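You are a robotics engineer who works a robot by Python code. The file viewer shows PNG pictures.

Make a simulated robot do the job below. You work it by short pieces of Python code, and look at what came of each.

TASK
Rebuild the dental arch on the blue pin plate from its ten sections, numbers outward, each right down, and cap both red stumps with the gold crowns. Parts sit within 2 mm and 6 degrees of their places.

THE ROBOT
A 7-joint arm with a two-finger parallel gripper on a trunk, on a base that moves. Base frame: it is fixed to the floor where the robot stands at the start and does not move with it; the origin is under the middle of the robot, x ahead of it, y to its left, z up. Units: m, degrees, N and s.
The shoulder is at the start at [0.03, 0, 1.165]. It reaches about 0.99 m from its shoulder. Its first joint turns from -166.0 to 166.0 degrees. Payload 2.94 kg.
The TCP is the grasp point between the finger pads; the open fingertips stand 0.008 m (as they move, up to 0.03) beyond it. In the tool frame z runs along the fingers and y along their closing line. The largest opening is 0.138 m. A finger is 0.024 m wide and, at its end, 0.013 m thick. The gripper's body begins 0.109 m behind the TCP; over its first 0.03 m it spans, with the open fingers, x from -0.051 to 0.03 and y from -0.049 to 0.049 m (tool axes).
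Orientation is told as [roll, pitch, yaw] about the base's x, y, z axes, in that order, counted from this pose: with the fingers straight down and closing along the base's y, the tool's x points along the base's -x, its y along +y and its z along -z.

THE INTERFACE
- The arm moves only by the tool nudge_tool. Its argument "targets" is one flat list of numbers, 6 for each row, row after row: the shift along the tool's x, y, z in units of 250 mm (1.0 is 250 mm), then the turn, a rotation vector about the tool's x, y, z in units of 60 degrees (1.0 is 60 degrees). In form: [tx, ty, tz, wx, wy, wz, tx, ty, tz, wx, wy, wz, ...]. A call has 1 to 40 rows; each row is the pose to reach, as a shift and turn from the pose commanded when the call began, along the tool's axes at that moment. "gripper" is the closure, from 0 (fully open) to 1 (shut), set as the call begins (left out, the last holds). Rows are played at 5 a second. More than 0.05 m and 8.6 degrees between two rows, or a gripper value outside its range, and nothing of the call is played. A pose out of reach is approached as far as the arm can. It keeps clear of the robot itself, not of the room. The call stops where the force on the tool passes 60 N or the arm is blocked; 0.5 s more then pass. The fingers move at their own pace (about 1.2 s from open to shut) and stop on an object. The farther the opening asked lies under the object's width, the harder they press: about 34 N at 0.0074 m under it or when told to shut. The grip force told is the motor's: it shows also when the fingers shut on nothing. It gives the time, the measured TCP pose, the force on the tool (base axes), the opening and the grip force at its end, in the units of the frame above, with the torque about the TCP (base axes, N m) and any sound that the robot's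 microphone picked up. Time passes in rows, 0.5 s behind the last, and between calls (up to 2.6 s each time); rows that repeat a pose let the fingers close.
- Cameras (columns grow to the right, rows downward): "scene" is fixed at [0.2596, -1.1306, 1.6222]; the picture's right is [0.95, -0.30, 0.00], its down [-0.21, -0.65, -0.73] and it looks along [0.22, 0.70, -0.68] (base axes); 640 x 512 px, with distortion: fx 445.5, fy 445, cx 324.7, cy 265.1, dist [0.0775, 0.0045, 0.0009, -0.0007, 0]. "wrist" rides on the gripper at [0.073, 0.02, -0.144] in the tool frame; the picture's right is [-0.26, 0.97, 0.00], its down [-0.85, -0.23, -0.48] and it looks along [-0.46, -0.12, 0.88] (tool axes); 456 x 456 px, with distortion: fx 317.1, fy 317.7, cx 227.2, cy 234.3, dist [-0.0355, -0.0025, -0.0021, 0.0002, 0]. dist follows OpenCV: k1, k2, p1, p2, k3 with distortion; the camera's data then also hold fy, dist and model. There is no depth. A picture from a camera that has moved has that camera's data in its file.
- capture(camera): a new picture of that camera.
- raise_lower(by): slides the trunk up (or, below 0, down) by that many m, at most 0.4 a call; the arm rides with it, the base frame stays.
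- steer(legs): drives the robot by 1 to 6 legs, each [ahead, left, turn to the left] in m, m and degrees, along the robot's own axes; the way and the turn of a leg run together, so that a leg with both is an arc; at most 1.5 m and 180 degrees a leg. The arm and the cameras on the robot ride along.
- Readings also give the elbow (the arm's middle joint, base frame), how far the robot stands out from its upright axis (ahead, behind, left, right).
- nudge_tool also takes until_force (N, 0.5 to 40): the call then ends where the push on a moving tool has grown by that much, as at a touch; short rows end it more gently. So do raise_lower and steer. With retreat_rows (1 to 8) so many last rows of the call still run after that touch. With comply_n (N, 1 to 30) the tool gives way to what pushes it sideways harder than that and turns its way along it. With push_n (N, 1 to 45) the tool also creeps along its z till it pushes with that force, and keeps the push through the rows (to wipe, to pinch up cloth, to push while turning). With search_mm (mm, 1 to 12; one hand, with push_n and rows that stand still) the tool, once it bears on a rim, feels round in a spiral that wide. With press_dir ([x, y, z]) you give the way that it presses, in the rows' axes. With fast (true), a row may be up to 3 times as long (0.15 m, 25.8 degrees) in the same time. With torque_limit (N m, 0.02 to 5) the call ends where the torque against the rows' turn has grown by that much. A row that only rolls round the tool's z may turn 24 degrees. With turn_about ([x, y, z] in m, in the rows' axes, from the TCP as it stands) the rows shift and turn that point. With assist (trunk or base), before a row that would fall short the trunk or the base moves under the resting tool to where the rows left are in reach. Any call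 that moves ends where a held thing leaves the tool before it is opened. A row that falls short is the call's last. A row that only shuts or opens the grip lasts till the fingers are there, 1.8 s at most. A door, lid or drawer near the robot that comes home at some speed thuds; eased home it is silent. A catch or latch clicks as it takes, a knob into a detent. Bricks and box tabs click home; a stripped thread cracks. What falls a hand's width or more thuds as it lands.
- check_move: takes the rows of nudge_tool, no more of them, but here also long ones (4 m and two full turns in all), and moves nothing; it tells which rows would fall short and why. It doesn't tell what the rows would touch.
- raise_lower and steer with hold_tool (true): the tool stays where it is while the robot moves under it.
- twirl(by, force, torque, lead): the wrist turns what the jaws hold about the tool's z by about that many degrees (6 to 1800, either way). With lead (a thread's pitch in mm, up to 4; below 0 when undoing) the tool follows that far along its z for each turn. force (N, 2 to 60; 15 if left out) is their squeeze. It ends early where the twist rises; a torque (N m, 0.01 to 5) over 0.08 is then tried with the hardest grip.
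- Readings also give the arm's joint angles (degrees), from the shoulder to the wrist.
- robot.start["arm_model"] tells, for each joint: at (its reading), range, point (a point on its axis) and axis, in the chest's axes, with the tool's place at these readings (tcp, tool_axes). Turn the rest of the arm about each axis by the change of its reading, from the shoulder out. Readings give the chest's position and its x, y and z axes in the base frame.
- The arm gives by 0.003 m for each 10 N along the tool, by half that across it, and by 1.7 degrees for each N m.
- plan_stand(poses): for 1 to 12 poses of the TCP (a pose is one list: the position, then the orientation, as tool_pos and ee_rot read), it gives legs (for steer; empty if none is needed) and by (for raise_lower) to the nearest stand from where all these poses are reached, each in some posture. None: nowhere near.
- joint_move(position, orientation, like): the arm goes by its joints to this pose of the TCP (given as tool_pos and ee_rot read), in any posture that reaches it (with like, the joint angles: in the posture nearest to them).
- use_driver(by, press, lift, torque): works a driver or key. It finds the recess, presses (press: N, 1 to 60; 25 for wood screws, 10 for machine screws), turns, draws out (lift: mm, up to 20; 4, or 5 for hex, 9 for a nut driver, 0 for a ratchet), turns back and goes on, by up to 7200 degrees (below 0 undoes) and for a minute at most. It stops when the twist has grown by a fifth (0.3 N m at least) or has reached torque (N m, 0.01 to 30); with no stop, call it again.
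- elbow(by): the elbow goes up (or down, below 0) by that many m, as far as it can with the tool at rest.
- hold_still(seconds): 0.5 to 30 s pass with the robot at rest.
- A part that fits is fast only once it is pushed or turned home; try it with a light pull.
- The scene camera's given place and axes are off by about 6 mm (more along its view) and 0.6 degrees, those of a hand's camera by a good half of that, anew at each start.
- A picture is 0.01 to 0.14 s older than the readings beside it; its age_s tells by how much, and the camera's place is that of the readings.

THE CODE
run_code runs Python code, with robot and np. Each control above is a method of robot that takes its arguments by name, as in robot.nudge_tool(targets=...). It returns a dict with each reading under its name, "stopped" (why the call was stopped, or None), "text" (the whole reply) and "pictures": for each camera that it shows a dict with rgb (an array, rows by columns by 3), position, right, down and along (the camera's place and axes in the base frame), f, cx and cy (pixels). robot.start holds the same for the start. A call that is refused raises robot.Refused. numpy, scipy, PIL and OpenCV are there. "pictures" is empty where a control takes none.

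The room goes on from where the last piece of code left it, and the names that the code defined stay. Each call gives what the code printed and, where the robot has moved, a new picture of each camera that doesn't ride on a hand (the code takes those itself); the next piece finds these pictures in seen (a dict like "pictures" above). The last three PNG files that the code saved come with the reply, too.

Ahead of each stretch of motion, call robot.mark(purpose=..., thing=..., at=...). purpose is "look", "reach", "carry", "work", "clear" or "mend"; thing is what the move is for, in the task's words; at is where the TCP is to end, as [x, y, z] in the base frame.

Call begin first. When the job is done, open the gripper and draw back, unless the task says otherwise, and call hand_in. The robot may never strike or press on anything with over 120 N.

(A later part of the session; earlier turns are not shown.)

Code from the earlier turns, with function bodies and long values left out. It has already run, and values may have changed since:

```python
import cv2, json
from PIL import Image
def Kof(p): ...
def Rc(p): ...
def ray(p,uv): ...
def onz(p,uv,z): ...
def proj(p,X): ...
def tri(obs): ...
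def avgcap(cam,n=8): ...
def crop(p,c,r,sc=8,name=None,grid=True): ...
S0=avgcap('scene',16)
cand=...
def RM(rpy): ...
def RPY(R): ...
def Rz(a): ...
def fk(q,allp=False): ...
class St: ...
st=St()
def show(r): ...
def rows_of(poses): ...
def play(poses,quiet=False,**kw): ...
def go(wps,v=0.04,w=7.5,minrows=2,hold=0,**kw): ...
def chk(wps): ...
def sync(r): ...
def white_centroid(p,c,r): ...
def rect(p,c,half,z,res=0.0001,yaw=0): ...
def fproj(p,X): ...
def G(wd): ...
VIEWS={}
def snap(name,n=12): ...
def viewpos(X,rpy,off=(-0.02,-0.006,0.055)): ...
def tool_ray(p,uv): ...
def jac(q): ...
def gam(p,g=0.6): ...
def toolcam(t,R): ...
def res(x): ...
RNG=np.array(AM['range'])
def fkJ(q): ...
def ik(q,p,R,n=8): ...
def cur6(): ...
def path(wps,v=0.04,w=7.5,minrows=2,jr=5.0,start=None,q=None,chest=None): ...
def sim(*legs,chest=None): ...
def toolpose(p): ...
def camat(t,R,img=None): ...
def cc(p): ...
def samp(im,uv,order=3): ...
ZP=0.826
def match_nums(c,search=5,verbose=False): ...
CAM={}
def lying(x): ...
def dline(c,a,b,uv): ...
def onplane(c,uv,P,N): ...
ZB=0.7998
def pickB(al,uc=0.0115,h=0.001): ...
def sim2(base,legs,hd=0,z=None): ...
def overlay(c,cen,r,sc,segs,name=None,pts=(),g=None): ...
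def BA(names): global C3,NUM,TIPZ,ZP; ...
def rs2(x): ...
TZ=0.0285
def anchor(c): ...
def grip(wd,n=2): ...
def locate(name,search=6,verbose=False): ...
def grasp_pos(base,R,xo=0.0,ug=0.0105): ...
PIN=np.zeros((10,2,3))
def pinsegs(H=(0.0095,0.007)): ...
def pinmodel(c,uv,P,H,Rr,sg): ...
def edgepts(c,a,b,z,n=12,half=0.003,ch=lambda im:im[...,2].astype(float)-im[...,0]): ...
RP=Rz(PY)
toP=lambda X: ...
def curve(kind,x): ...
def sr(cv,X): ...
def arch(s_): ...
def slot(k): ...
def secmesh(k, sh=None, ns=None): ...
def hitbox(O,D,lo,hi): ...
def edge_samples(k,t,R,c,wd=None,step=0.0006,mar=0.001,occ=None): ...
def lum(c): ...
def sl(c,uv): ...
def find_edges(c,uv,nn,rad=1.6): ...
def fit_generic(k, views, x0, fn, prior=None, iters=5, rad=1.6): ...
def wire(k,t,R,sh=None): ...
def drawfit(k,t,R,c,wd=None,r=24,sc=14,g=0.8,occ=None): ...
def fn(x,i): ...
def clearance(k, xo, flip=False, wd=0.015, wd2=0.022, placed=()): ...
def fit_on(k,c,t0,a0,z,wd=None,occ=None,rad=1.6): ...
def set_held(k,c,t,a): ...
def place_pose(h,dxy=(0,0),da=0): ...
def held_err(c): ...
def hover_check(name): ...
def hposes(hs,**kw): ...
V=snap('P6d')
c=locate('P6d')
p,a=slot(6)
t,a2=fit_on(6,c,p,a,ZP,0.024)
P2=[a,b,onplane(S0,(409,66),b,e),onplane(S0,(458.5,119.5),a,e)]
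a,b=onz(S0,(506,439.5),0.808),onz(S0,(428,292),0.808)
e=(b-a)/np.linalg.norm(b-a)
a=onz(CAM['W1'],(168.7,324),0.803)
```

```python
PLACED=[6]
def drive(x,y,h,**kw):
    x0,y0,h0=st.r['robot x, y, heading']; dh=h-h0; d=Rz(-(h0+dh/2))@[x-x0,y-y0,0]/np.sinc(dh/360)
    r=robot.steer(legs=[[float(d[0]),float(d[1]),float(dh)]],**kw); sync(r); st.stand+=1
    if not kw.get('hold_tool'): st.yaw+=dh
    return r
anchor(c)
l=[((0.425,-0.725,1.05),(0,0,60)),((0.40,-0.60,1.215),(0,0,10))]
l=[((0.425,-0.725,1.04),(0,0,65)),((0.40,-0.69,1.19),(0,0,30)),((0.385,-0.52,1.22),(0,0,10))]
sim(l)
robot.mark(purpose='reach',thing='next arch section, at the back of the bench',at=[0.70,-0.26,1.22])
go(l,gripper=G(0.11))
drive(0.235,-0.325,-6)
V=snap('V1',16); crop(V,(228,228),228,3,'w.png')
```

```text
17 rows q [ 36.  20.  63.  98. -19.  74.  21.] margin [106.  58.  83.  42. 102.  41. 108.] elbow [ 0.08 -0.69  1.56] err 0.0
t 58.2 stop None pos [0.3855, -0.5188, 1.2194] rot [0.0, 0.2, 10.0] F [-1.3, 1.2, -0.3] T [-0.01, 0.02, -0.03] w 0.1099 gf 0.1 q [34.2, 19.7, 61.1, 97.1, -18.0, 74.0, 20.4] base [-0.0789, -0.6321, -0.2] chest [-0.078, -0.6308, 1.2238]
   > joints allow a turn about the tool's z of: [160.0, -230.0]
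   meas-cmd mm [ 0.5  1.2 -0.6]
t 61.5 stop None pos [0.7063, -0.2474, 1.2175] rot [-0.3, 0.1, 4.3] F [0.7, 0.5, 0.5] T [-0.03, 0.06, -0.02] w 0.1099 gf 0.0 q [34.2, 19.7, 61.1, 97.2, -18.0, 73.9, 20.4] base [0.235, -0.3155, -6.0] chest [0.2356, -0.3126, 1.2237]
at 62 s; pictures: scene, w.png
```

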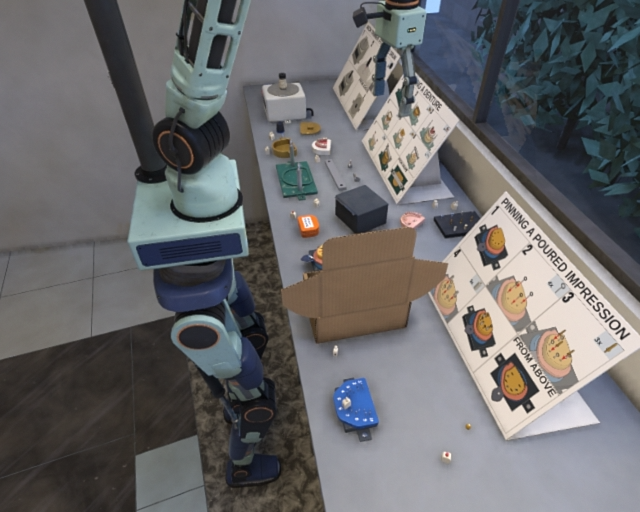

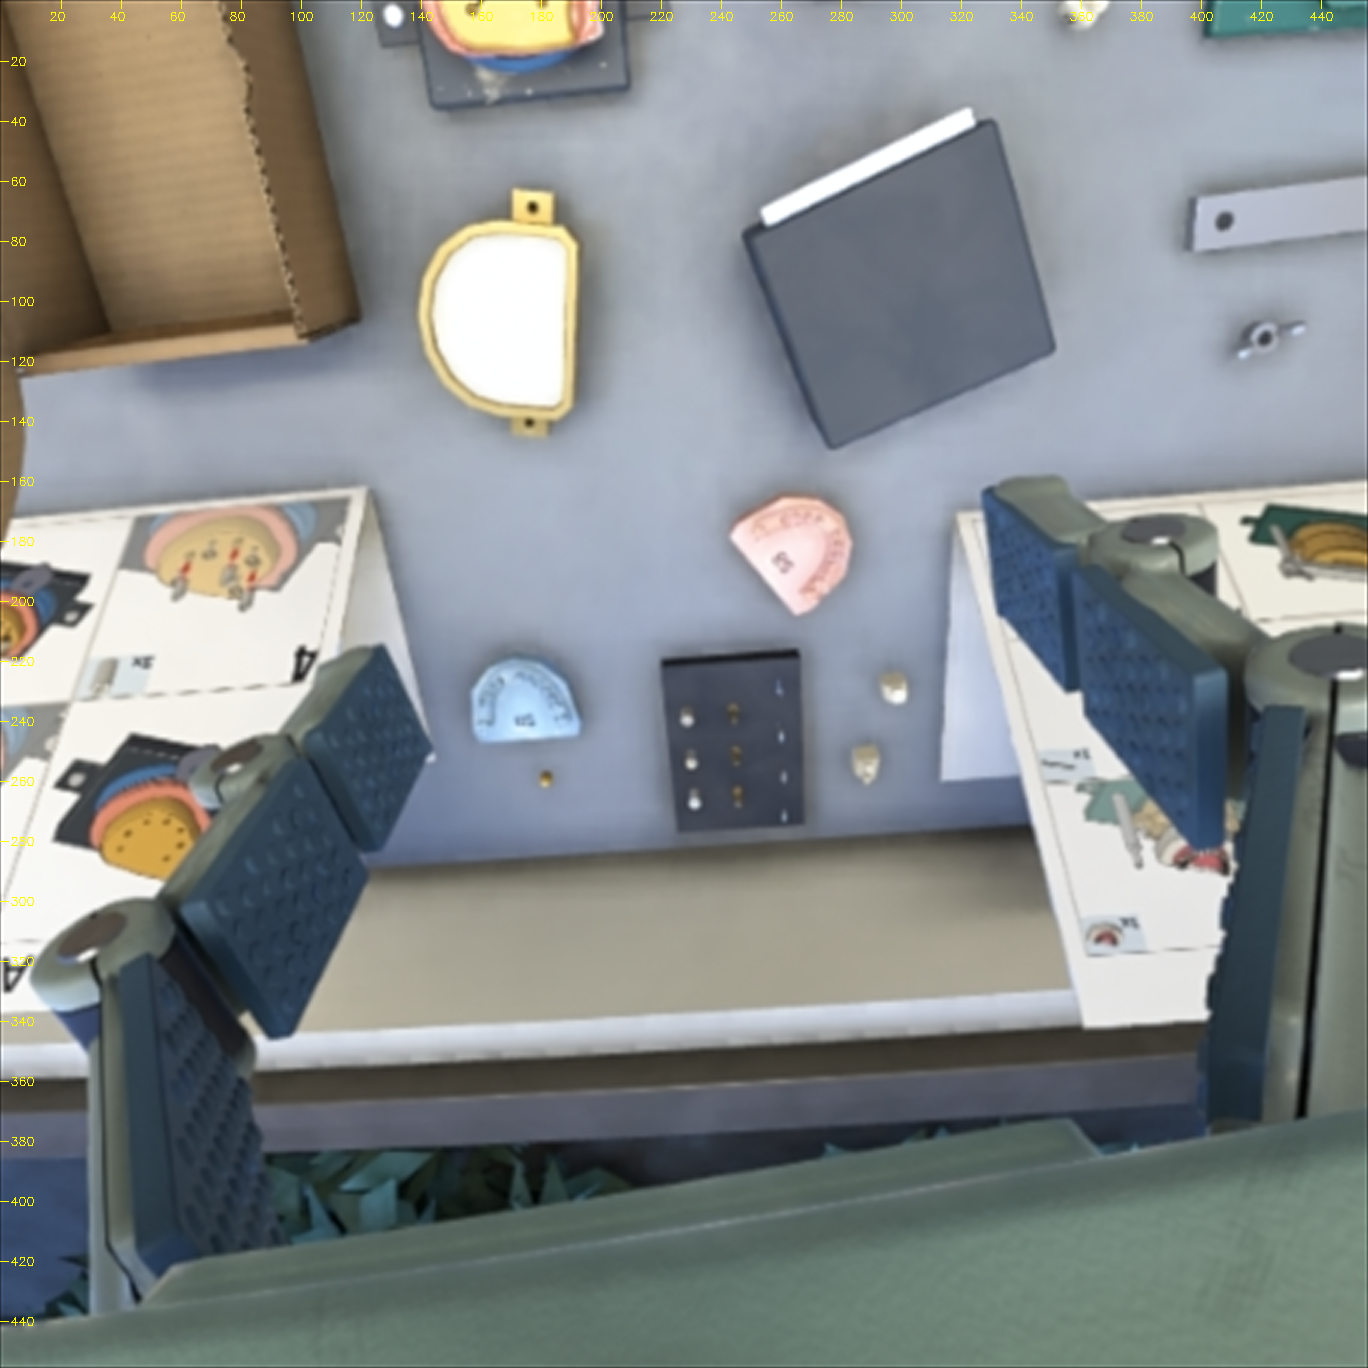

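```python
def raw(name):
    p=VIEWS[name]; t,R=toolpose(p); c=camat(t,R,p['rgb']); c.update(t=t,R=R); CAM[name]=c; return c
c=raw('V1'); c1=CAM['W1']
for n,a,b in [('I',(309.3,358),(297.7,229.3)),('J',(302.7,373.7),(288.7,254)),('crown',(216.7,379.7),(182,259.3)),('p2 corner',(323,320.7),(318.7,170.7)),('p1 corner',(168.7,324),(123,162.3)),('blk',(247,357.5),(220.3,222)),('blk',(283.5,353.5),(266.7,218.5)),('pin',(278.5,363),(260,229.7)),('pin3',(281,380.6),(261.3,259)),('stand',(323.5,374.5),(314,259.7))]:
    print(n,tri([(c1,a),(c,b)]))
print('p2 top',tri([(S0,(458.5,119.5)),(c,(361.3,342))])); print('wall',onz(c,(280,277.5),ZB),onz(c,(160,286),ZB)); w_=onz(c,(280,277.5),ZB); print('sill',onplane(c,(280,335),w_,RP[:,0])); print('blk back',onz(c,(268,274),0.812))
S1=avgcap('scene',40)
a=np.hstack([crop(c,(297.7,229.3),10,22),crop(c1,(309.3,358),10,22),crop(S1,cand['I'],10,22)]); b=np.hstack([crop(c,(288.7,254),10,22),crop(c1,(302.7,373.7),10,22),crop(S1,cand['J'],10,22)])
d=np.hstack([crop(c,(361,7),10,22),crop(c1,(348.7,221),10,22),crop(S1,cand['D'],10,22)])
Image.fromarray(np.vstack([a,b,d])).save('a.png')
```

```text
I (array([ 0.9426, -0.1553,  0.8094]), [array([-0.1, -0. ]), array([0.2, 0. ])])
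J (array([ 0.9952, -0.1789,  0.8103]), [array([0.1, 0. ]), array([-0.2, -0. ])])
crown (array([ 0.9738, -0.3994,  0.799 ]), [array([ 0.3, -0.1]), array([-0.3,  0. ])])
p2 corner (array([ 0.8337, -0.1074,  0.8047]), [array([-0., -0.]), array([0., 0.])])
p1 corner (array([ 0.7532, -0.4501,  0.8019]), [array([ 0.3, -0.1]), array([-0.4,  0. ])])
blk (array([ 0.8976, -0.3008,  0.8116]), [array([ 0., -0.]), array([-0.1,  0. ])])
blk (array([ 0.9064, -0.2125,  0.8124]), [array([0.1, 0. ]), array([-0.2, -0. ])])
pin (array([ 0.9212, -0.2289,  0.8248]), [array([ 0.3, -0. ]), array([-0.4, -0. ])])
pin3 (array([ 0.9872, -0.2353,  0.8246]), [array([ 0.1, -0. ]), array([-0.2, -0. ])])
stand (array([ 1.0248, -0.1273,  0.8016]), [array([0.2, 0. ]), array([-0.2, -0. ])])
p2 top (array([ 0.9622, -0.1294,  1.0782]), [array([ 0.8, -0.8]), array([-0.5, -2.3])])
wall [ 1.0584 -0.2018  0.7998] [ 1.0322 -0.4644  0.7998]
sill [ 1.056  -0.2245  0.9637]
blk back [ 1.0354 -0.2263  0.812 ]
at 62 s; pictures: a.png
```

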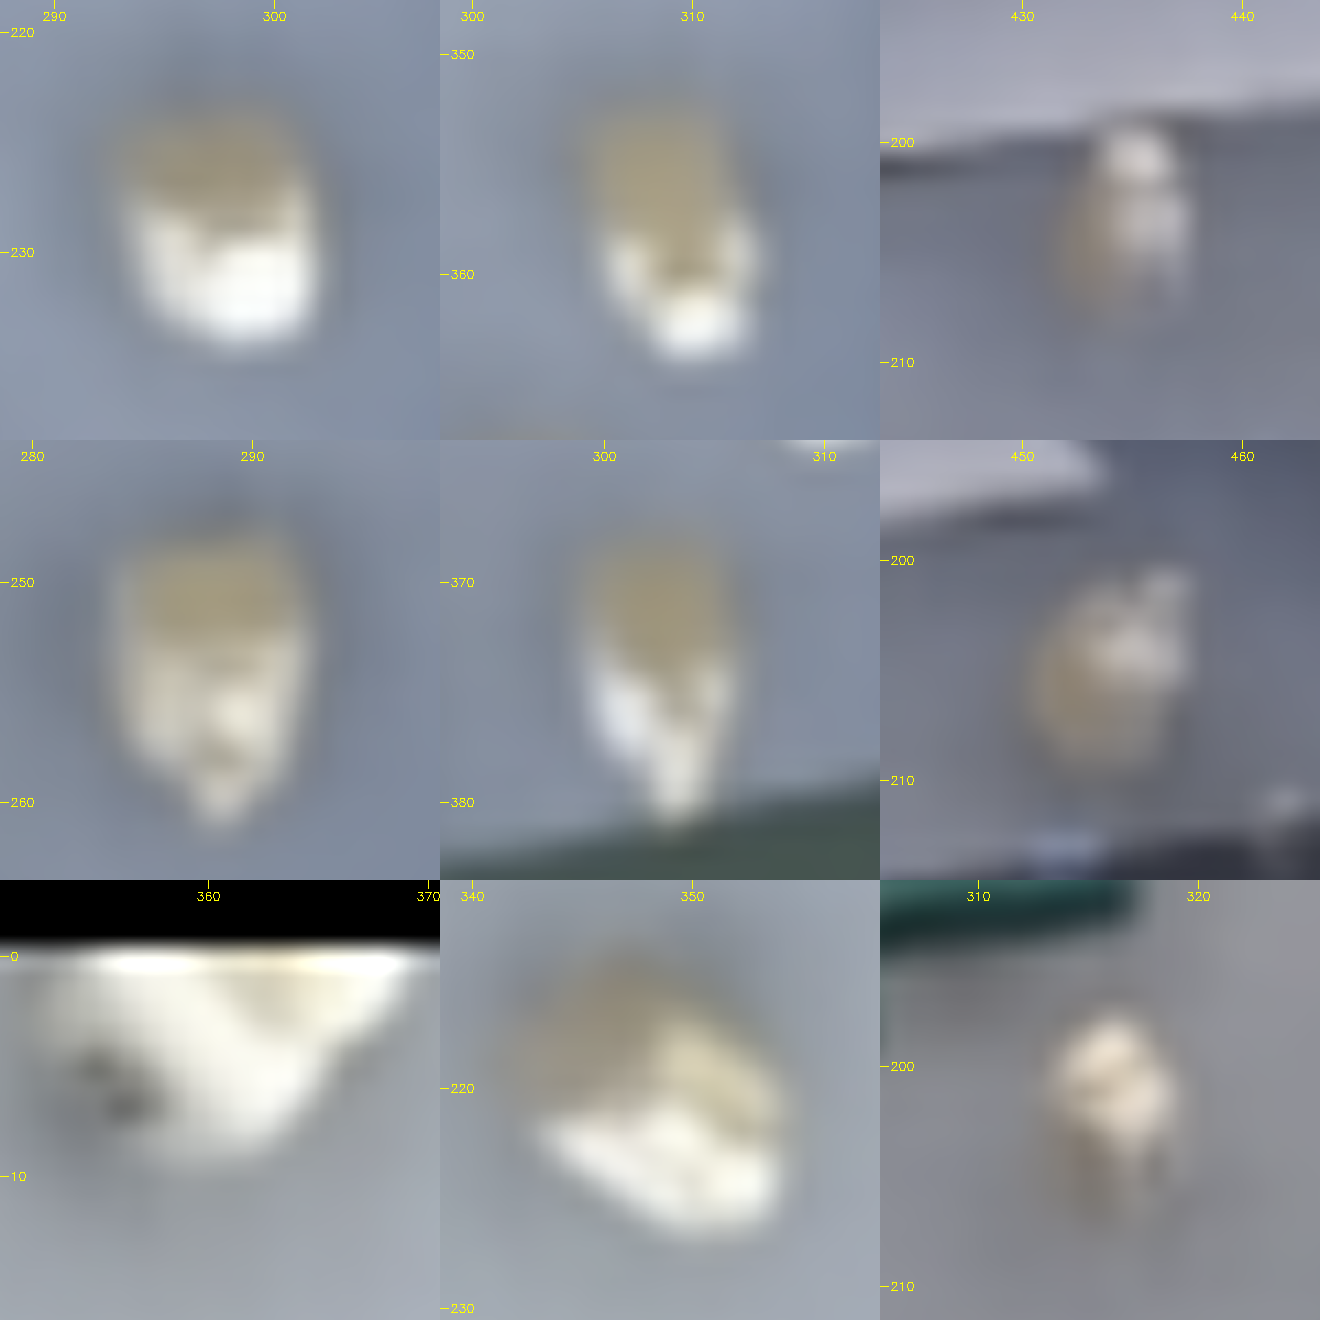

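```python
def quad(a,b,d,st_=0.008):
    a,b,d=map(np.array,(a,b,d)); u=np.linspace(0,1,int(np.linalg.norm(b-a)/st_)+2);v=np.linspace(0,1,int(np.linalg.norm(d-a)/st_)+2)
    return (a+u[:,None,None]*(b-a)+v[None,:,None]*(d-a)).reshape(-1,3)
def boxpts(c,hx,hy,top,yaw=-6):
    R=Rz(yaw);f=lambda x,y,z:R@[x*hx,y*hy,0]+[c[0],c[1],z]
    return np.vstack([quad(f(-1,-1,top),f(1,-1,top),f(-1,1,top))]+[quad(f(*a,ZB),f(*b,ZB),f(*a,top)) for a,b in(((-1,-1),(1,-1)),((1,-1),(1,1)),((1,1),(-1,1)),((-1,1),(-1,-1)))])
def cylpts(c,r,top):
    return np.array([[c[0]+rr*np.cos(a),c[1]+rr*np.sin(a),z] for a in np.linspace(0,6.28,32) for rr,z in [(r,z) for z in np.linspace(ZB,top,int((top-ZB)/0.008)+2)]+[(r*0.6,top),(r*0.2,top)]])
OB={'poster2':quad((0.834,-0.107,0.803),(0.879,0.325,0.803),(0.99,-0.1235,1.062)),
'stand2':np.vstack([quad((0.99,-0.08,0.8),(1.025,0.27,0.8),(0.96,-0.077,1.0))]),
'poster1':quad((0.753,-0.450,0.803),(0.708,-0.862,0.803),(0.90,-0.466,1.065)),
'lid':np.vstack([quad((0.43,-0.545,0.888),(0.645,-0.564,0.888),(0.43,-0.557,1.125)),quad((0.43,-0.549,0.97),(0.43,-0.553,1.035),(0.357,-0.564,0.97)),quad((0.43,-0.546,0.89),(0.43,-0.549,0.97),(0.38,-0.555,0.93)),quad((0.645,-0.564,0.9),(0.72,-0.572,0.93),(0.645,-0.568,1.02))]),
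'box':boxpts((0.543,-0.482),0.108,0.073,0.89,-4.7),
'wall':quad((0.97,-1.05,0.8),(1.15,0.7,0.8),(0.97,-1.05,1.5),0.015),
'blackbox':boxpts((0.695,-0.135),0.052,0.056,0.875,15),'pinblock':np.vstack([boxpts((0.966,-0.2635),0.065,0.0445,0.812),boxpts((0.966,-0.2635),0.052,0.033,0.837)]),
'pink':cylpts((0.845,-0.205),0.033,0.825),'bluecast':boxpts((0.917,-0.398),0.028,0.034,0.822),'orange':boxpts((0.535,-0.155),0.03,0.036,0.832),
'impr':cylpts((0.535,-0.295),0.05,0.87),'flask':cylpts((0.68,-0.33),0.05,0.85),'green':boxpts((0.572,0.135),0.056,0.10,0.812),'post1':cylpts((0.558,0.068),0.007,0.89),'post2':cylpts((0.576,0.222),0.007,0.89),
'brass':cylpts((0.585,0.335),0.055,0.835),'denture':cylpts((0.72,0.30),0.045,0.845),'trimmer':boxpts((0.66,0.66),0.09,0.09,0.92),'drum':cylpts((0.60,0.475),0.016,0.85)}
def boxd(L,lo,hi): return np.linalg.norm(np.maximum(0,np.maximum(np.array(lo)-L,L-np.array(hi))),axis=1)
def segd(X,a,b):
    t=np.clip((X-a)@(b-a)/((b-a)@(b-a)),0,1); return np.linalg.norm(X-a-t[:,None]*(b-a),axis=1)
def clear_path(wd=0.03,chest=None,lim=0.06):
    ch,Ca=(np.array(st.r['chest position']),np.array(st.r['chest axes']).T) if chest is None else chest
    X=np.vstack(list(OB.values())); lab=np.concatenate([[i]*len(v) for i,v in enumerate(OB.values())]); names=list(OB); best={}
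    for i in list(range(0,150,4))+[149]:
        y=st.Y[i];R=RM(y[3:]);P=fkJ(st.Q[i])[3]@Ca.T+ch; m=(segd(X,y[:3],P[5])<0.2)|(segd(X,P[3],P[5])<0.15); Xm=X[m]; L=(Xm-y[:3])@R; h=wd/2
        if not m.any(): continue
        D={'tip':boxd(L,(-0.012,-h-0.015,-0.005),(0.012,h+0.015,TZ)),'finger':np.minimum(boxd(L,(-0.013,-h-0.022,-0.035),(0.013,h+0.022,0)),boxd(L,(-0.014,-max(0.047,h+0.03),-0.109),(0.014,max(0.047,h+0.03),-0.035))),'body':boxd(L,(-0.051,-0.05,-0.19),(0.03,0.05,-0.109)),'cam':boxd(L,(0.03,-0.005,-0.19),(0.11,0.05,-0.135)),'wrist':segd(Xm,y[:3]-0.2*R[:,2],P[5])-0.048,'forearm':segd(Xm,P[3],P[5])-0.055}
        for part,d in D.items():
            for j in set(lab[m][d<lim]):
                v=d[lab[m]==j].min()
                if v<best.get(names[j],(9,))[0]: best[names[j]]=(round(float(v),3),part,i)
    print('   clear:',best)
_sim=sim
def sim(*legs,wd=0.03,chest=None,q=None,s6=None):
    for wps in legs:
        P,_=path(wps,start=s6,q=q,chest=chest); q=st.Q[-1]; s6=st.Y[-1]
        ch,Ca=(np.array(st.r['chest position']),np.array(st.r['chest axes']).T) if chest is None else chest
        print(len(P),'rows q',q.round(),'margin',np.minimum(st.Q-RNG[:,0],RNG[:,1]-st.Q).min(0).round(),'elbow',(Ca@fkJ(q)[3][3]+ch).round(2),'err',np.linalg.norm(Ca@fkJ(q)[0]+ch-s6[:3]).round(4)); clear_path(wd,chest)
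print(st.r['chest axes'],np.array(st.r['chest axes']).T@fkJ(st.r['joint angles'])[0]+st.r['chest position'],st.r['tool_pos'])
Jc=np.array([0.995,-0.179,0.81]); rp=(0,-28,25); pv=viewpos(Jc,rp,(-0.008,-0.002,0.075)); print(pv)
l=[(pv+[-0.04,-0.025,0.08],(0,-24,22)),(pv,rp)]; sim(l,wd=0.06)
```

```text
[[0.9946, -0.1039, -0.0007], [0.1039, 0.9946, -0.0006], [0.0007, 0.0006, 1.0]] [ 0.7071 -0.2476  1.2181] [0.7063, -0.2474, 1.2175]
[ 0.9558 -0.1951  0.8725]
15 rows q [  9.  68.  35.  80. -60.  20.  22.] margin [130.  50.  86.  48. 104.  41. 150.] elbow [ 0.6  -0.38  1.33] err 0.0001
   clear: {'poster2': (0.032, 'finger', 148), 'pinblock': (0.005, 'tip', 149), 'wall': (0.058, 'tip', 149)}
at 62 s; pictures: none, as the robot has not moved
```

```python
rp=(0,-27,28); pv=viewpos(Jc,rp,(-0.004,-0.002,0.085))
l=[(pv+[-0.04,-0.025,0.08],(0,-24,25)),(pv,rp)]; sim(l,wd=0.03)
robot.mark(purpose='reach',thing='two-tooth arch section at the back',at=pv.tolist())
go(l,gripper=G(0.03))
V=snap('J1',16); c=raw('J1'); crop(V,(228,228),228,3,'w.png'); Ic=np.array([0.9426,-0.1553,0.81])
Image.fromarray(np.hstack([crop(c,fproj(c,X)[0],22,16) for X in (Jc,Ic)])).save('a.png')
```

```text
14 rows q [ 11.  68.  39.  78. -57.  24.  14.] margin [130.  50.  86.  48. 107.  41. 152.] elbow [ 0.6  -0.4   1.33] err 0.0001
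   clear: {'pinblock': (0.018, 'tip', 149), 'poster2': (0.042, 'body', 149)}
t 64.9 stop None pos [0.9543, -0.1956, 0.8854] rot [0.1, -26.8, 27.7] F [0.1, 0.1, 0.4] T [-0.04, -0.04, 0.0] w 0.03 gf 0.0 q [10.4, 67.9, 37.5, 78.1, -55.1, 23.6, 13.3] base [0.2346, -0.3158, -6.0] chest [0.2333, -0.3134, 1.2239]
   > joints allow a turn about the tool's z of: [240.0, -190.0]
   meas-cmd mm [-2.5  1.4  1.5]
at 65 s; pictures: scene, w.png, a.png
```

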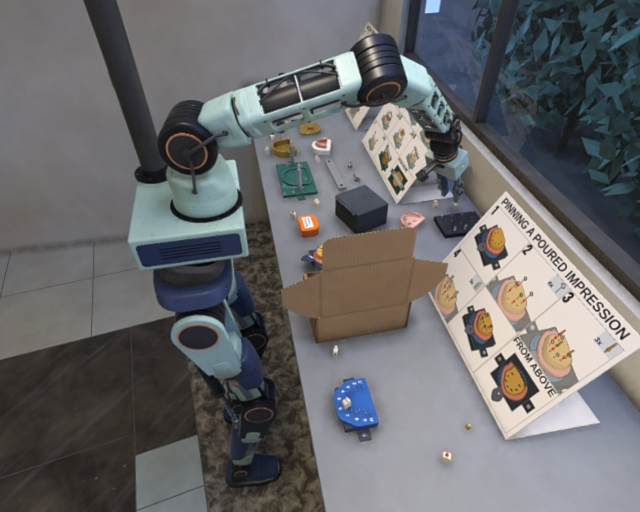

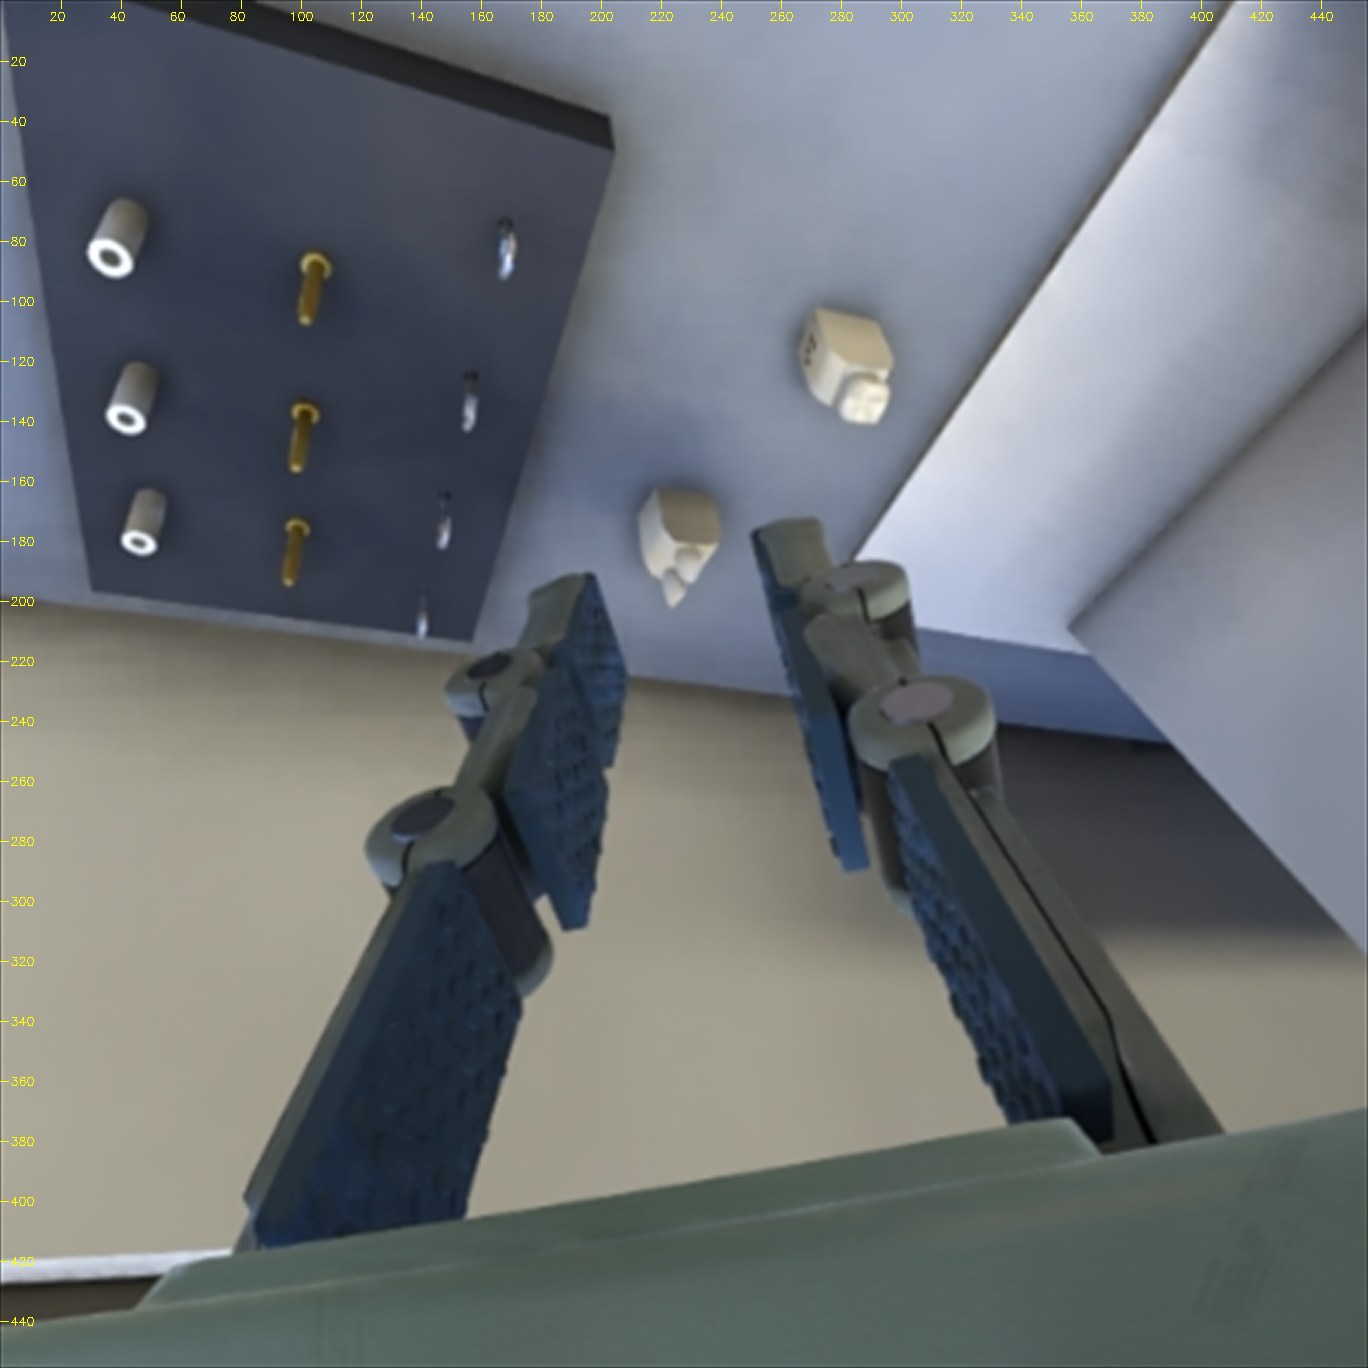

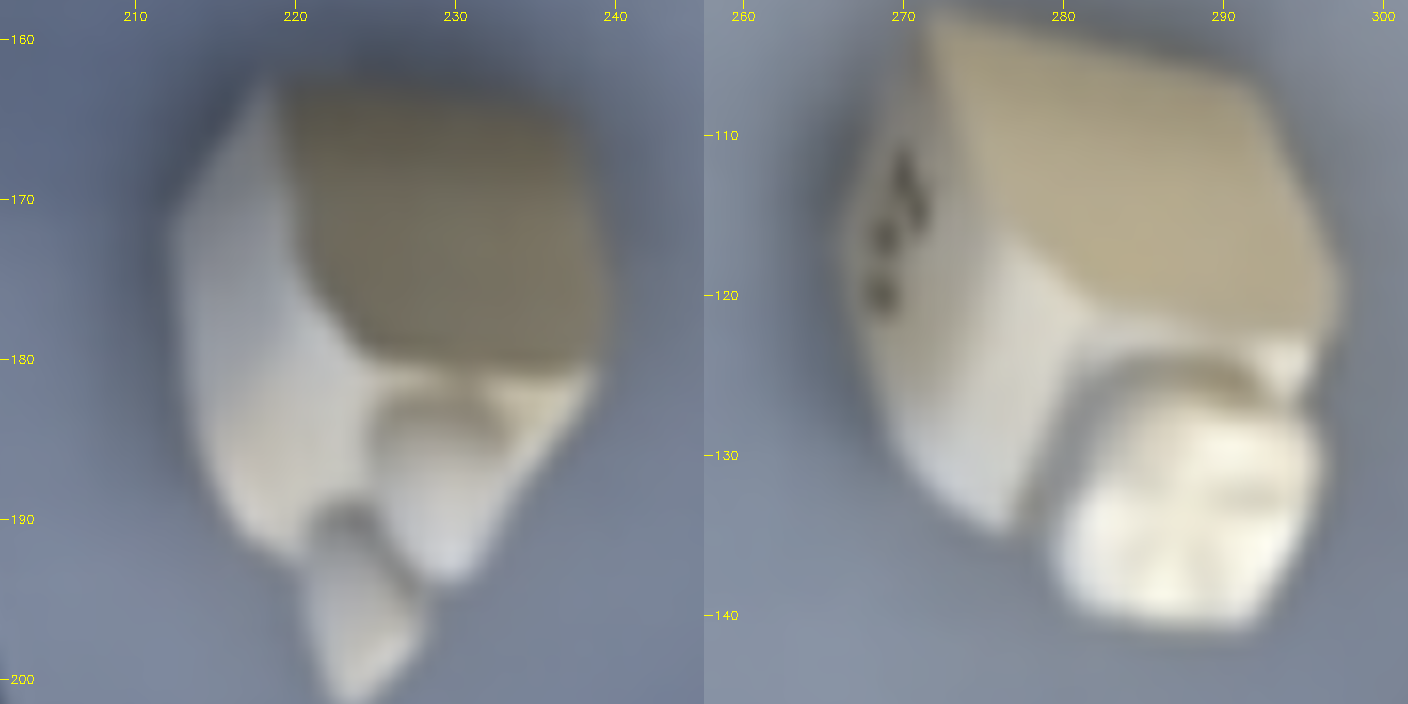

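```python
def init_from(k,c,uv_out,uv_in,z=None):
    # bottom corners (outer, inner) of the side face that is seen
    z=ZB if z is None else z; a,b=onz(c,uv_out,z),onz(c,uv_in,z); side=np.cross(a-b,c['position']-b)[2]>0
    Vv=secmesh(k)[0][-1 if side else 0]; e=Vv[0]-Vv[7]; an=np.degrees(np.arctan2((a-b)[1],(a-b)[0])-np.arctan2(e[1],e[0]))
    print('edge length',round(np.linalg.norm(a-b)*1e3,1)); return (a+b)/2-Rz(an)@(Vv[0]+Vv[7])/2,an
def face(k,c,t,a,res=0.00004):
    Vv=secmesh(k)[0][:,0]; y,z=np.meshgrid(np.arange(-0.009,0.009,res),np.arange(0.017,-0.001,-res)); X=np.stack([np.interp(y,Vv[:,1],Vv[:,0]),y,z],-1).reshape(-1,3)@(Rz(a) if np.isscalar(a) else a).T+t
    uv=fproj(c,X).reshape(*y.shape,2).astype(np.float32); return cv2.remap(c['rgb'],uv[...,0],uv[...,1],cv2.INTER_LANCZOS4)
ims=[]
for k in (5,7):
    t,a=init_from(k,c,(237,165),(218.5,162.3)); t,a=fit_on(k,c,t,a,ZB,0.03,rad=2); ims.append(drawfit(k,t,Rz(a),c,0.03))
tJ,aJ=t,a
t,a=init_from(10,c,(271.5,102),(292,106.7)); tI,aI=fit_on(10,c,t,a,ZB,0.03,rad=2); ims.append(drawfit(10,tI,Rz(aI),c,0.03)); ims.append(cv2.resize(face(10,c,tI,aI),(672,672)))
Image.fromarray(np.vstack([np.hstack(ims[:2]),np.hstack(ims[2:])])).save('a.png')
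```

```text
edge length 14.6
fit [ 994.67 -177.85   69.82] rms 0.39 n 61 sd [0.15 0.1  0.83]
edge length 14.6
fit [ 994.63 -177.95   75.61] rms 0.26 n 62 sd [0.12 0.08 0.65]
edge length 14.7
fit [ 939.72 -154.6   -88.75] rms 0.33 n 76 sd [0.06 0.07 0.53]
at 65 s; pictures: a.png
```

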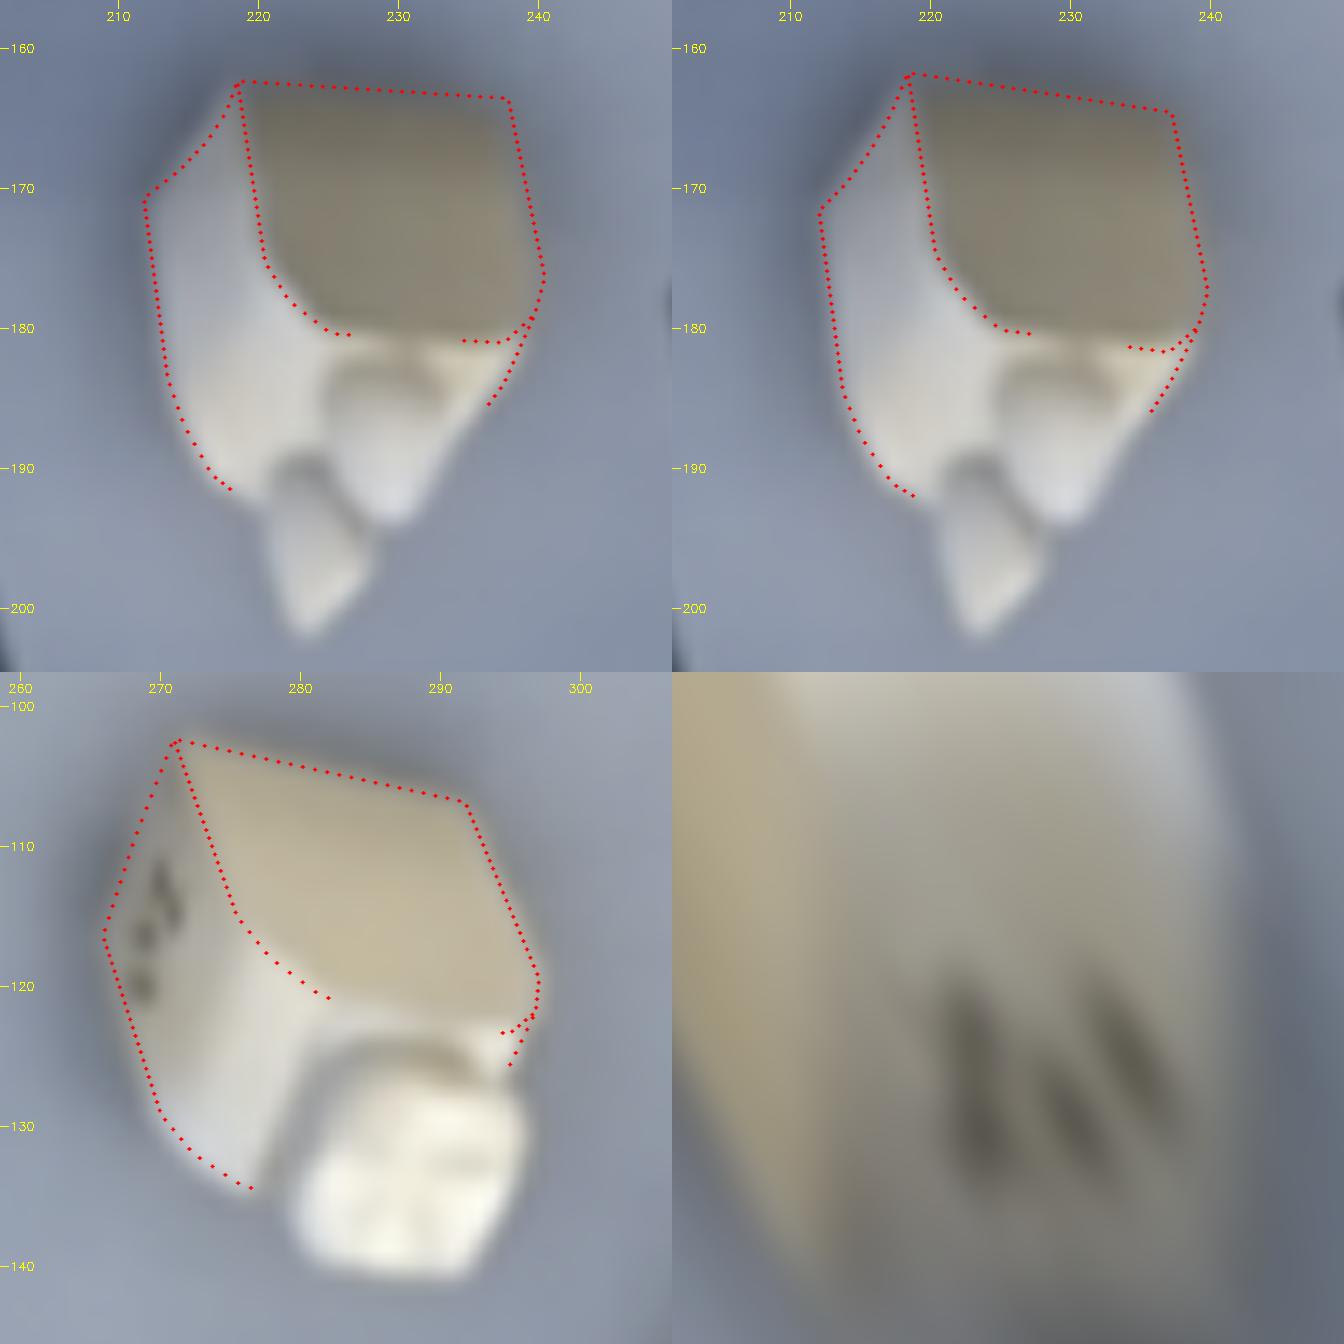

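```python
def grasp_corner(k,t,a,pitch,tc,ug,flip=False,roll=0,dyaw=0):
    # the pad's lower corner lies tc along the tool's +x side from the section's middle, ug above its foot
    rp=np.array([roll,pitch,a-90+180*flip+dyaw]); R=RM(rp); Vv=secmesh(k)[0]; xm=(Vv[...,0].max()+Vv[...,0].min())/2
    X=t+Rz(a)@[xm,tc*(-1 if flip else 1),ug]
    return X-R@[0.0118*(1 if pitch<0 else -1),0,TZ],rp
for pitch,roll in [(-15,0),(-25,0),(-35,0),(-42,0),(-50,0),(-15,6),(-20,8),(-30,6),(-40,4)]:
    pg,rp=grasp_corner(7,tJ,aJ,pitch,0.006,0.008,roll=roll); print(pitch,roll,RM(rp)[:,2].round(2)); sim([(pg-RM(rp)[:,2]*0.02+[0,0,0.02],rp),(pg,rp)],wd=0.026)
```

```text
-15 0 [ 0.25 -0.06 -0.97]
18 rows q [-10.  83.  27.  40. -43.  51.  45.] margin [153.  35. 109.  38. 109.  64. 126.] elbow [ 0.62 -0.27  1.24] err 0.0
   clear: {'pinblock': (0.013, 'tip', 149), 'poster2': (0.0, 'body', 84), 'stand2': (0.039, 'body', 112), 'wall': (0.04, 'body', 149)}
-25 0 [ 0.41 -0.11 -0.91]
16 rows q [-14.  74.  14.  59. -48.  32.  62.] margin [150.  44. 109.  57. 109.  82. 109.] elbow [ 0.61 -0.26  1.29] err 0.0
   clear: {'pinblock': (0.014, 'tip', 149), 'poster2': (0.0, 'body', 84), 'stand2': (0.039, 'body', 136), 'wall': (0.045, 'tip', 149)}
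-35 0 [ 0.56 -0.14 -0.82]
23 rows q [-30.  71. -11.  71. -46.  14.  80.] margin [133.  47. 109.  64. 108.  91.  92.] elbow [ 0.59 -0.18  1.31] err 0.0
   clear: {'pinblock': (0.015, 'tip', 149), 'poster2': (0.0, 'body', 84), 'stand2': (0.039, 'body', 132), 'wall': (0.048, 'tip', 149)}
-42 0 [ 0.65 -0.17 -0.74]
31 rows q [-45.  76. -33.  76. -25.   2.  78.] margin [117.  42. 109.  60. 107.  91.  94.] elbow [ 0.55 -0.1   1.28] err 0.0
   clear: {'pinblock': (0.016, 'tip', 149), 'poster2': (0.0, 'finger', 84), 'stand2': (0.04, 'body', 136), 'blackbox': (0.04, 'cam', 149), 'wall': (0.049, 'tip', 149), 'pink': (0.058, 'cam', 149)}
-50 0 [ 0.74 -0.19 -0.64]
36 rows q [-56.  84. -46.  80.   0.  -6.  68.] margin [105.  34. 101.  56. 106.  91. 104.] elbow [ 0.51 -0.05  1.24] err 0.0
   clear: {'pinblock': (0.016, 'tip', 149), 'poster2': (0.0, 'finger', 80), 'blackbox': (0.016, 'cam', 144), 'stand2': (0.045, 'finger', 124), 'pink': (0.048, 'cam', 149), 'wall': (0.052, 'tip', 149)}
-15 6 [ 0.28  0.04 -0.96]
14 rows q [ -5.  80.  30.  48. -42.  44.  43.] margin [153.  38. 109.  46. 109.  70. 128.] elbow [ 0.62 -0.3   1.26] err 0.0
   clear: {'pinblock': (0.013, 'tip', 148), 'poster2': (0.01, 'cam', 149), 'wall': (0.043, 'body', 149), 'stand2': (0.054, 'finger', 140)}
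-20 8 [ 0.36  0.05 -0.93]
13 rows q [ -5.  76.  26.  59. -45.  32.  49.] margin [153.  42. 109.  57. 109.  82. 122.] elbow [ 0.62 -0.31  1.28] err 0.0
   clear: {'pinblock': (0.013, 'tip', 148), 'poster2': (0.014, 'body', 132), 'wall': (0.046, 'tip', 148), 'stand2': (0.055, 'finger', 140)}
-30 6 [ 0.51 -0.02 -0.86]
18 rows q [-17.  69.   4.  71. -48.  15.  69.] margin [147.  49. 109.  67. 109.  91. 103.] elbow [ 0.6  -0.24  1.32] err 0.0
   clear: {'pinblock': (0.014, 'tip', 149), 'poster2': (0.006, 'body', 144), 'stand2': (0.052, 'finger', 144), 'wall': (0.048, 'tip', 148)}
-40 4 [ 0.64 -0.09 -0.76]
29 rows q [-40.  73. -28.  78. -27.  -2.  74.] margin [122.  45. 109.  60. 108.  91.  98.] elbow [ 0.56 -0.13  1.3 ] err 0.0
   clear: {'pinblock': (0.015, 'tip', 148), 'poster2': (0.0, 'body', 140), 'blackbox': (0.041, 'cam', 149), 'stand2': (0.05, 'finger', 144), 'wall': (0.05, 'tip', 148), 'pink': (0.056, 'cam', 149)}
at 65 s; pictures: none, as the robot has not moved
```

```python
TR={1:4.9,2:2.8,3:4.2,4:3.6,5:3.0,6:3.0,7:3.6,8:4.2,9:2.8,10:4.9}
def surf(j):
    pj,aj=slot(j); Vv,mid=secmesh(j,ns=24); f=np.linspace(0,1,9)[:,None,None,None]
    X=(Vv[None,:,1:6]*(1-f)+Vv[None,:,2:7]*f).reshape(-1,3); n=Vv[:,0]-Vv[:,7]; n/=np.linalg.norm(n,axis=1)[:,None]
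    T=np.vstack([mid[2:-2]+n[2:-2]*r*TR[j]/1000+[0,0,0.0275-0.004*r*r] for r in np.linspace(-1,1,9)])
    return np.vstack([X,T])@Rz(aj).T+pj
def seat_gap(k,ht,hR,placed,wd=0.0155,wd2=0.023,mar=0.0):
    p,a=slot(k);R=Rz(a)@hR.T;t=p-R@ht; out={}
    ring=np.array([[np.cos(x),np.sin(x),0] for x in np.arange(8)*np.pi/4])
    S={j:surf(j) for j in placed}
    for i in range(10):
        if i+1 not in placed and i+1!=k:
            for j in(0,1): S[f'pin{i+1}{"oi"[j]}']=PIN[i,j]+ring*(0.0012,0.0009)[j]+[0,0,(0.0098,0.0077)[j]]
    for nme,X in S.items():
        for h in np.arange(0.016,-0.0041,-0.00025):
            L=(X-t-[0,0,h])@R; ay=np.abs(L[:,1])
            if ((np.abs(L[:,0])<0.012+mar)&(ay>wd/2-mar+0.0002)&(ay<wd2/2+0.014)&(L[:,2]<TZ)).any(): out[nme]=round(float(h)*1e3,1); break
    return out
def contacts(k,t,a,pg,rp):
    # where the pads would first touch: (tool x, height) ranges, and the span between them
    Vv=secmesh(k,ns=40)[0]; f=np.linspace(0,1,30)[:,None,None,None]; X=(Vv[None,:,:7]*(1-f)+Vv[None,:,1:]*f).reshape(-1,3); L=(X@Rz(a).T+t-pg)@RM(rp)
    m=(np.abs(L[:,0])<0.012)&(L[:,2]<TZ);X=X[m];L=L[m];hi,lo=L[:,1].max(),L[:,1].min(); s=''
    for e in(L[:,1]>hi-0.00012,L[:,1]<lo+0.00012): s+=' t%s u%s'%((X[e,1].min()*1e3).round(1).item().__repr__()+'..'+str((X[e,1].max()*1e3).round(1)),str((X[e,2].min()*1e3).round(1))+'..'+str((X[e,2].max()*1e3).round(1)))
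    return pg+RM(rp)[:,1]*(hi+lo)/2,hi-lo,s
def try_grasp(k,t,a,pitch,tc,ug,flip=False,roll=0,dyaw=0,quiet=False):
    pg,rp=grasp_corner(k,t,a,pitch,tc,ug,flip,roll,dyaw); pg,wd,s=contacts(k,t,a,pg,rp); R=RM(rp); ht=R.T@(t-pg);hR=R.T@Rz(a)
    if not quiet: print((pitch,tc,ug,roll,dyaw),'width',round(wd*1e3,1),s,'stands high by',seat_gap(k,ht,hR,PLACED,wd,wd+0.007))
    return pg,rp,ht,hR
print([onz(c,u,0.801) for u in[(287,182),(410,3)]])
for pitch,dy,roll in [(-25,12,0),(-30,12,0),(-35,12,0),(-30,15,0),(-25,8,3),(-20,0,7)]:
    for tc,ug in[(0.0085,0.0075),(0.0085,0.010),(0.006,0.009)]: pg,rp,ht,hR=try_grasp(7,tJ,aJ,pitch,tc,ug,roll=roll,dyaw=dy)
    sim([(pg-RM(rp)[:,2]*0.02+[0,0,0.02],rp),(pg,rp)],wd=0.026)
```

```text
[array([ 0.9993, -0.1238,  0.801 ]), array([ 0.8663, -0.109 ,  0.801 ])]
(-25, 0.0085, 0.0075, 0, 12) width 17.0  t5.7..8.6 u8.5..14.0 t-5.0..-4.8 u13.2..14.1 stands high by {6: 7.2}
(-25, 0.0085, 0.01, 0, 12) width 16.5  t5.7..8.6 u10.9..14.0 t-5.2..-4.9 u15.5..16.0 stands high by {6: 6.2}
(-25, 0.006, 0.009, 0, 12) width 17.0  t5.7..8.6 u9.4..14.0 t-5.0..-4.8 u13.2..14.1 stands high by {6: 6.7}
13 rows q [ -9.  73.  19.  63. -51.  28.  50.] margin [153.  45. 109.  61. 109.  86. 121.] elbow [ 0.62 -0.29  1.3 ] err 0.0
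   clear: {'pinblock': (0.015, 'tip', 149), 'poster2': (0.006, 'body', 92), 'stand2': (0.049, 'body', 120), 'wall': (0.048, 'tip', 149)}
(-30, 0.0085, 0.0075, 0, 12) width 16.9  t5.7..8.6 u8.5..14.0 t-5.1..-4.8 u14.2..14.6 stands high by {6: 5.2}
(-30, 0.0085, 0.01, 0, 12) width 15.8  t5.7..8.6 u10.9..14.0 t-5.4..-3.7 u16.2..17.1 stands high by {6: 5.0}
(-30, 0.006, 0.009, 0, 12) width 16.8  t5.7..8.6 u9.4..14.0 t-5.1..-4.8 u14.3..14.7 stands high by {6: 6.2}
16 rows q [-15.  70.   8.  70. -53.  17.  61.] margin [149.  48. 109.  68. 108.  91. 111.] elbow [ 0.61 -0.26  1.32] err 0.0
   clear: {'pinblock': (0.015, 'tip', 149), 'poster2': (0.006, 'body', 116), 'stand2': (0.049, 'body', 116), 'wall': (0.049, 'tip', 148)}
(-35, 0.0085, 0.0075, 0, 12) width 16.4  t5.7..8.6 u8.5..14.0 t-5.2..-4.9 u15.7..16.3 stands high by {6: 4.2}
(-35, 0.0085, 0.01, 0, 12) width 15.1  t5.7..8.6 u11.3..14.0 t-2.2..2.5 u13.2..16.4 stands high by {6: 3.0}
(-35, 0.006, 0.009, 0, 12) width 16.4  t5.7..8.6 u9.4..14.0 t-5.2..-4.7 u15.3..16.1 stands high by {6: 4.2}
23 rows q [-27.  69. -10.  75. -48.   5.  69.] margin [137.  49. 109.  64. 107.  91. 103.] elbow [ 0.59 -0.2   1.32] err 0.0
   clear: {'pinblock': (0.015, 'tip', 144), 'poster2': (0.007, 'body', 128), 'stand2': (0.049, 'body', 120), 'wall': (0.05, 'tip', 149), 'blackbox': (0.051, 'cam', 149)}
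(-30, 0.0085, 0.0075, 0, 15) width 17.5  t7.3..8.6 u8.5..14.0 t-5.0..-4.8 u13.8..14.4 stands high by {6: 6.7}
(-30, 0.0085, 0.01, 0, 15) width 16.5  t7.3..8.6 u11.3..14.0 t-5.4..-4.5 u16.3..16.9 stands high by {6: 5.5}
(-30, 0.006, 0.009, 0, 15) width 17.4  t7.3..8.6 u9.4..14.0 t-5.1..-4.8 u13.9..14.5 stands high by {6: 6.7}
15 rows q [-13.  70.  10.  70. -54.  16.  57.] margin [151.  48. 109.  68. 108.  91. 115.] elbow [ 0.61 -0.27  1.32] err 0.0
   clear: {'pinblock': (0.015, 'tip', 149), 'poster2': (0.009, 'body', 124), 'stand2': (0.051, 'body', 149), 'wall': (0.048, 'tip', 149)}
(-25, 0.0085, 0.0075, 3, 8) width 16.6  t3.5..8.6 u11.3..14.1 t-5.0..-4.8 u12.7..13.9 stands high by {6: 3.2}
(-25, 0.0085, 0.01, 3, 8) width 16.0  t3.5..8.6 u11.8..14.1 t-5.2..-4.6 u15.1..15.7 stands high by {6: 5.0}
(-25, 0.006, 0.009, 3, 8) width 16.6  t3.5..8.6 u11.3..14.1 t-5.0..-4.8 u13.2..13.9 stands high by {6: 3.0}
13 rows q [ -8.  73.  19.  64. -50.  26.  52.] margin [153.  45. 109.  62. 109.  88. 119.] elbow [ 0.62 -0.29  1.3 ] err 0.0
   clear: {'pinblock': (0.015, 'tip', 149), 'poster2': (0.011, 'body', 128), 'stand2': (0.054, 'finger', 149), 'wall': (0.049, 'tip', 149)}
(-20, 0.0085, 0.0075, 7, 0) width 15.8  t-1.3..4.4 u12.7..14.2 t-5.0..5.6 u8.0..12.7 stands high by {6: 4.7}
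(-20, 0.0085, 0.01, 7, 0) width 15.5  t0.4..4.4 u13.2..14.2 t-5.0..5.6 u10.4..14.2 stands high by {6: 2.2}
(-20, 0.006, 0.009, 7, 0) width 15.7  t-1.3..4.4 u12.7..14.2 t-5.0..5.6 u8.5..13.2 stands high by {6: 4.2}
13 rows q [ -5.  76.  25.  58. -45.  33.  50.] margin [153.  42. 109.  56. 109.  81. 121.] elbow [ 0.62 -0.31  1.28] err 0.0
   clear: {'pinblock': (0.014, 'tip', 149), 'poster2': (0.012, 'body', 140), 'stand2': (0.054, 'finger', 136), 'wall': (0.046, 'tip', 149)}
at 65 s; pictures: none, as the robot has not moved
```

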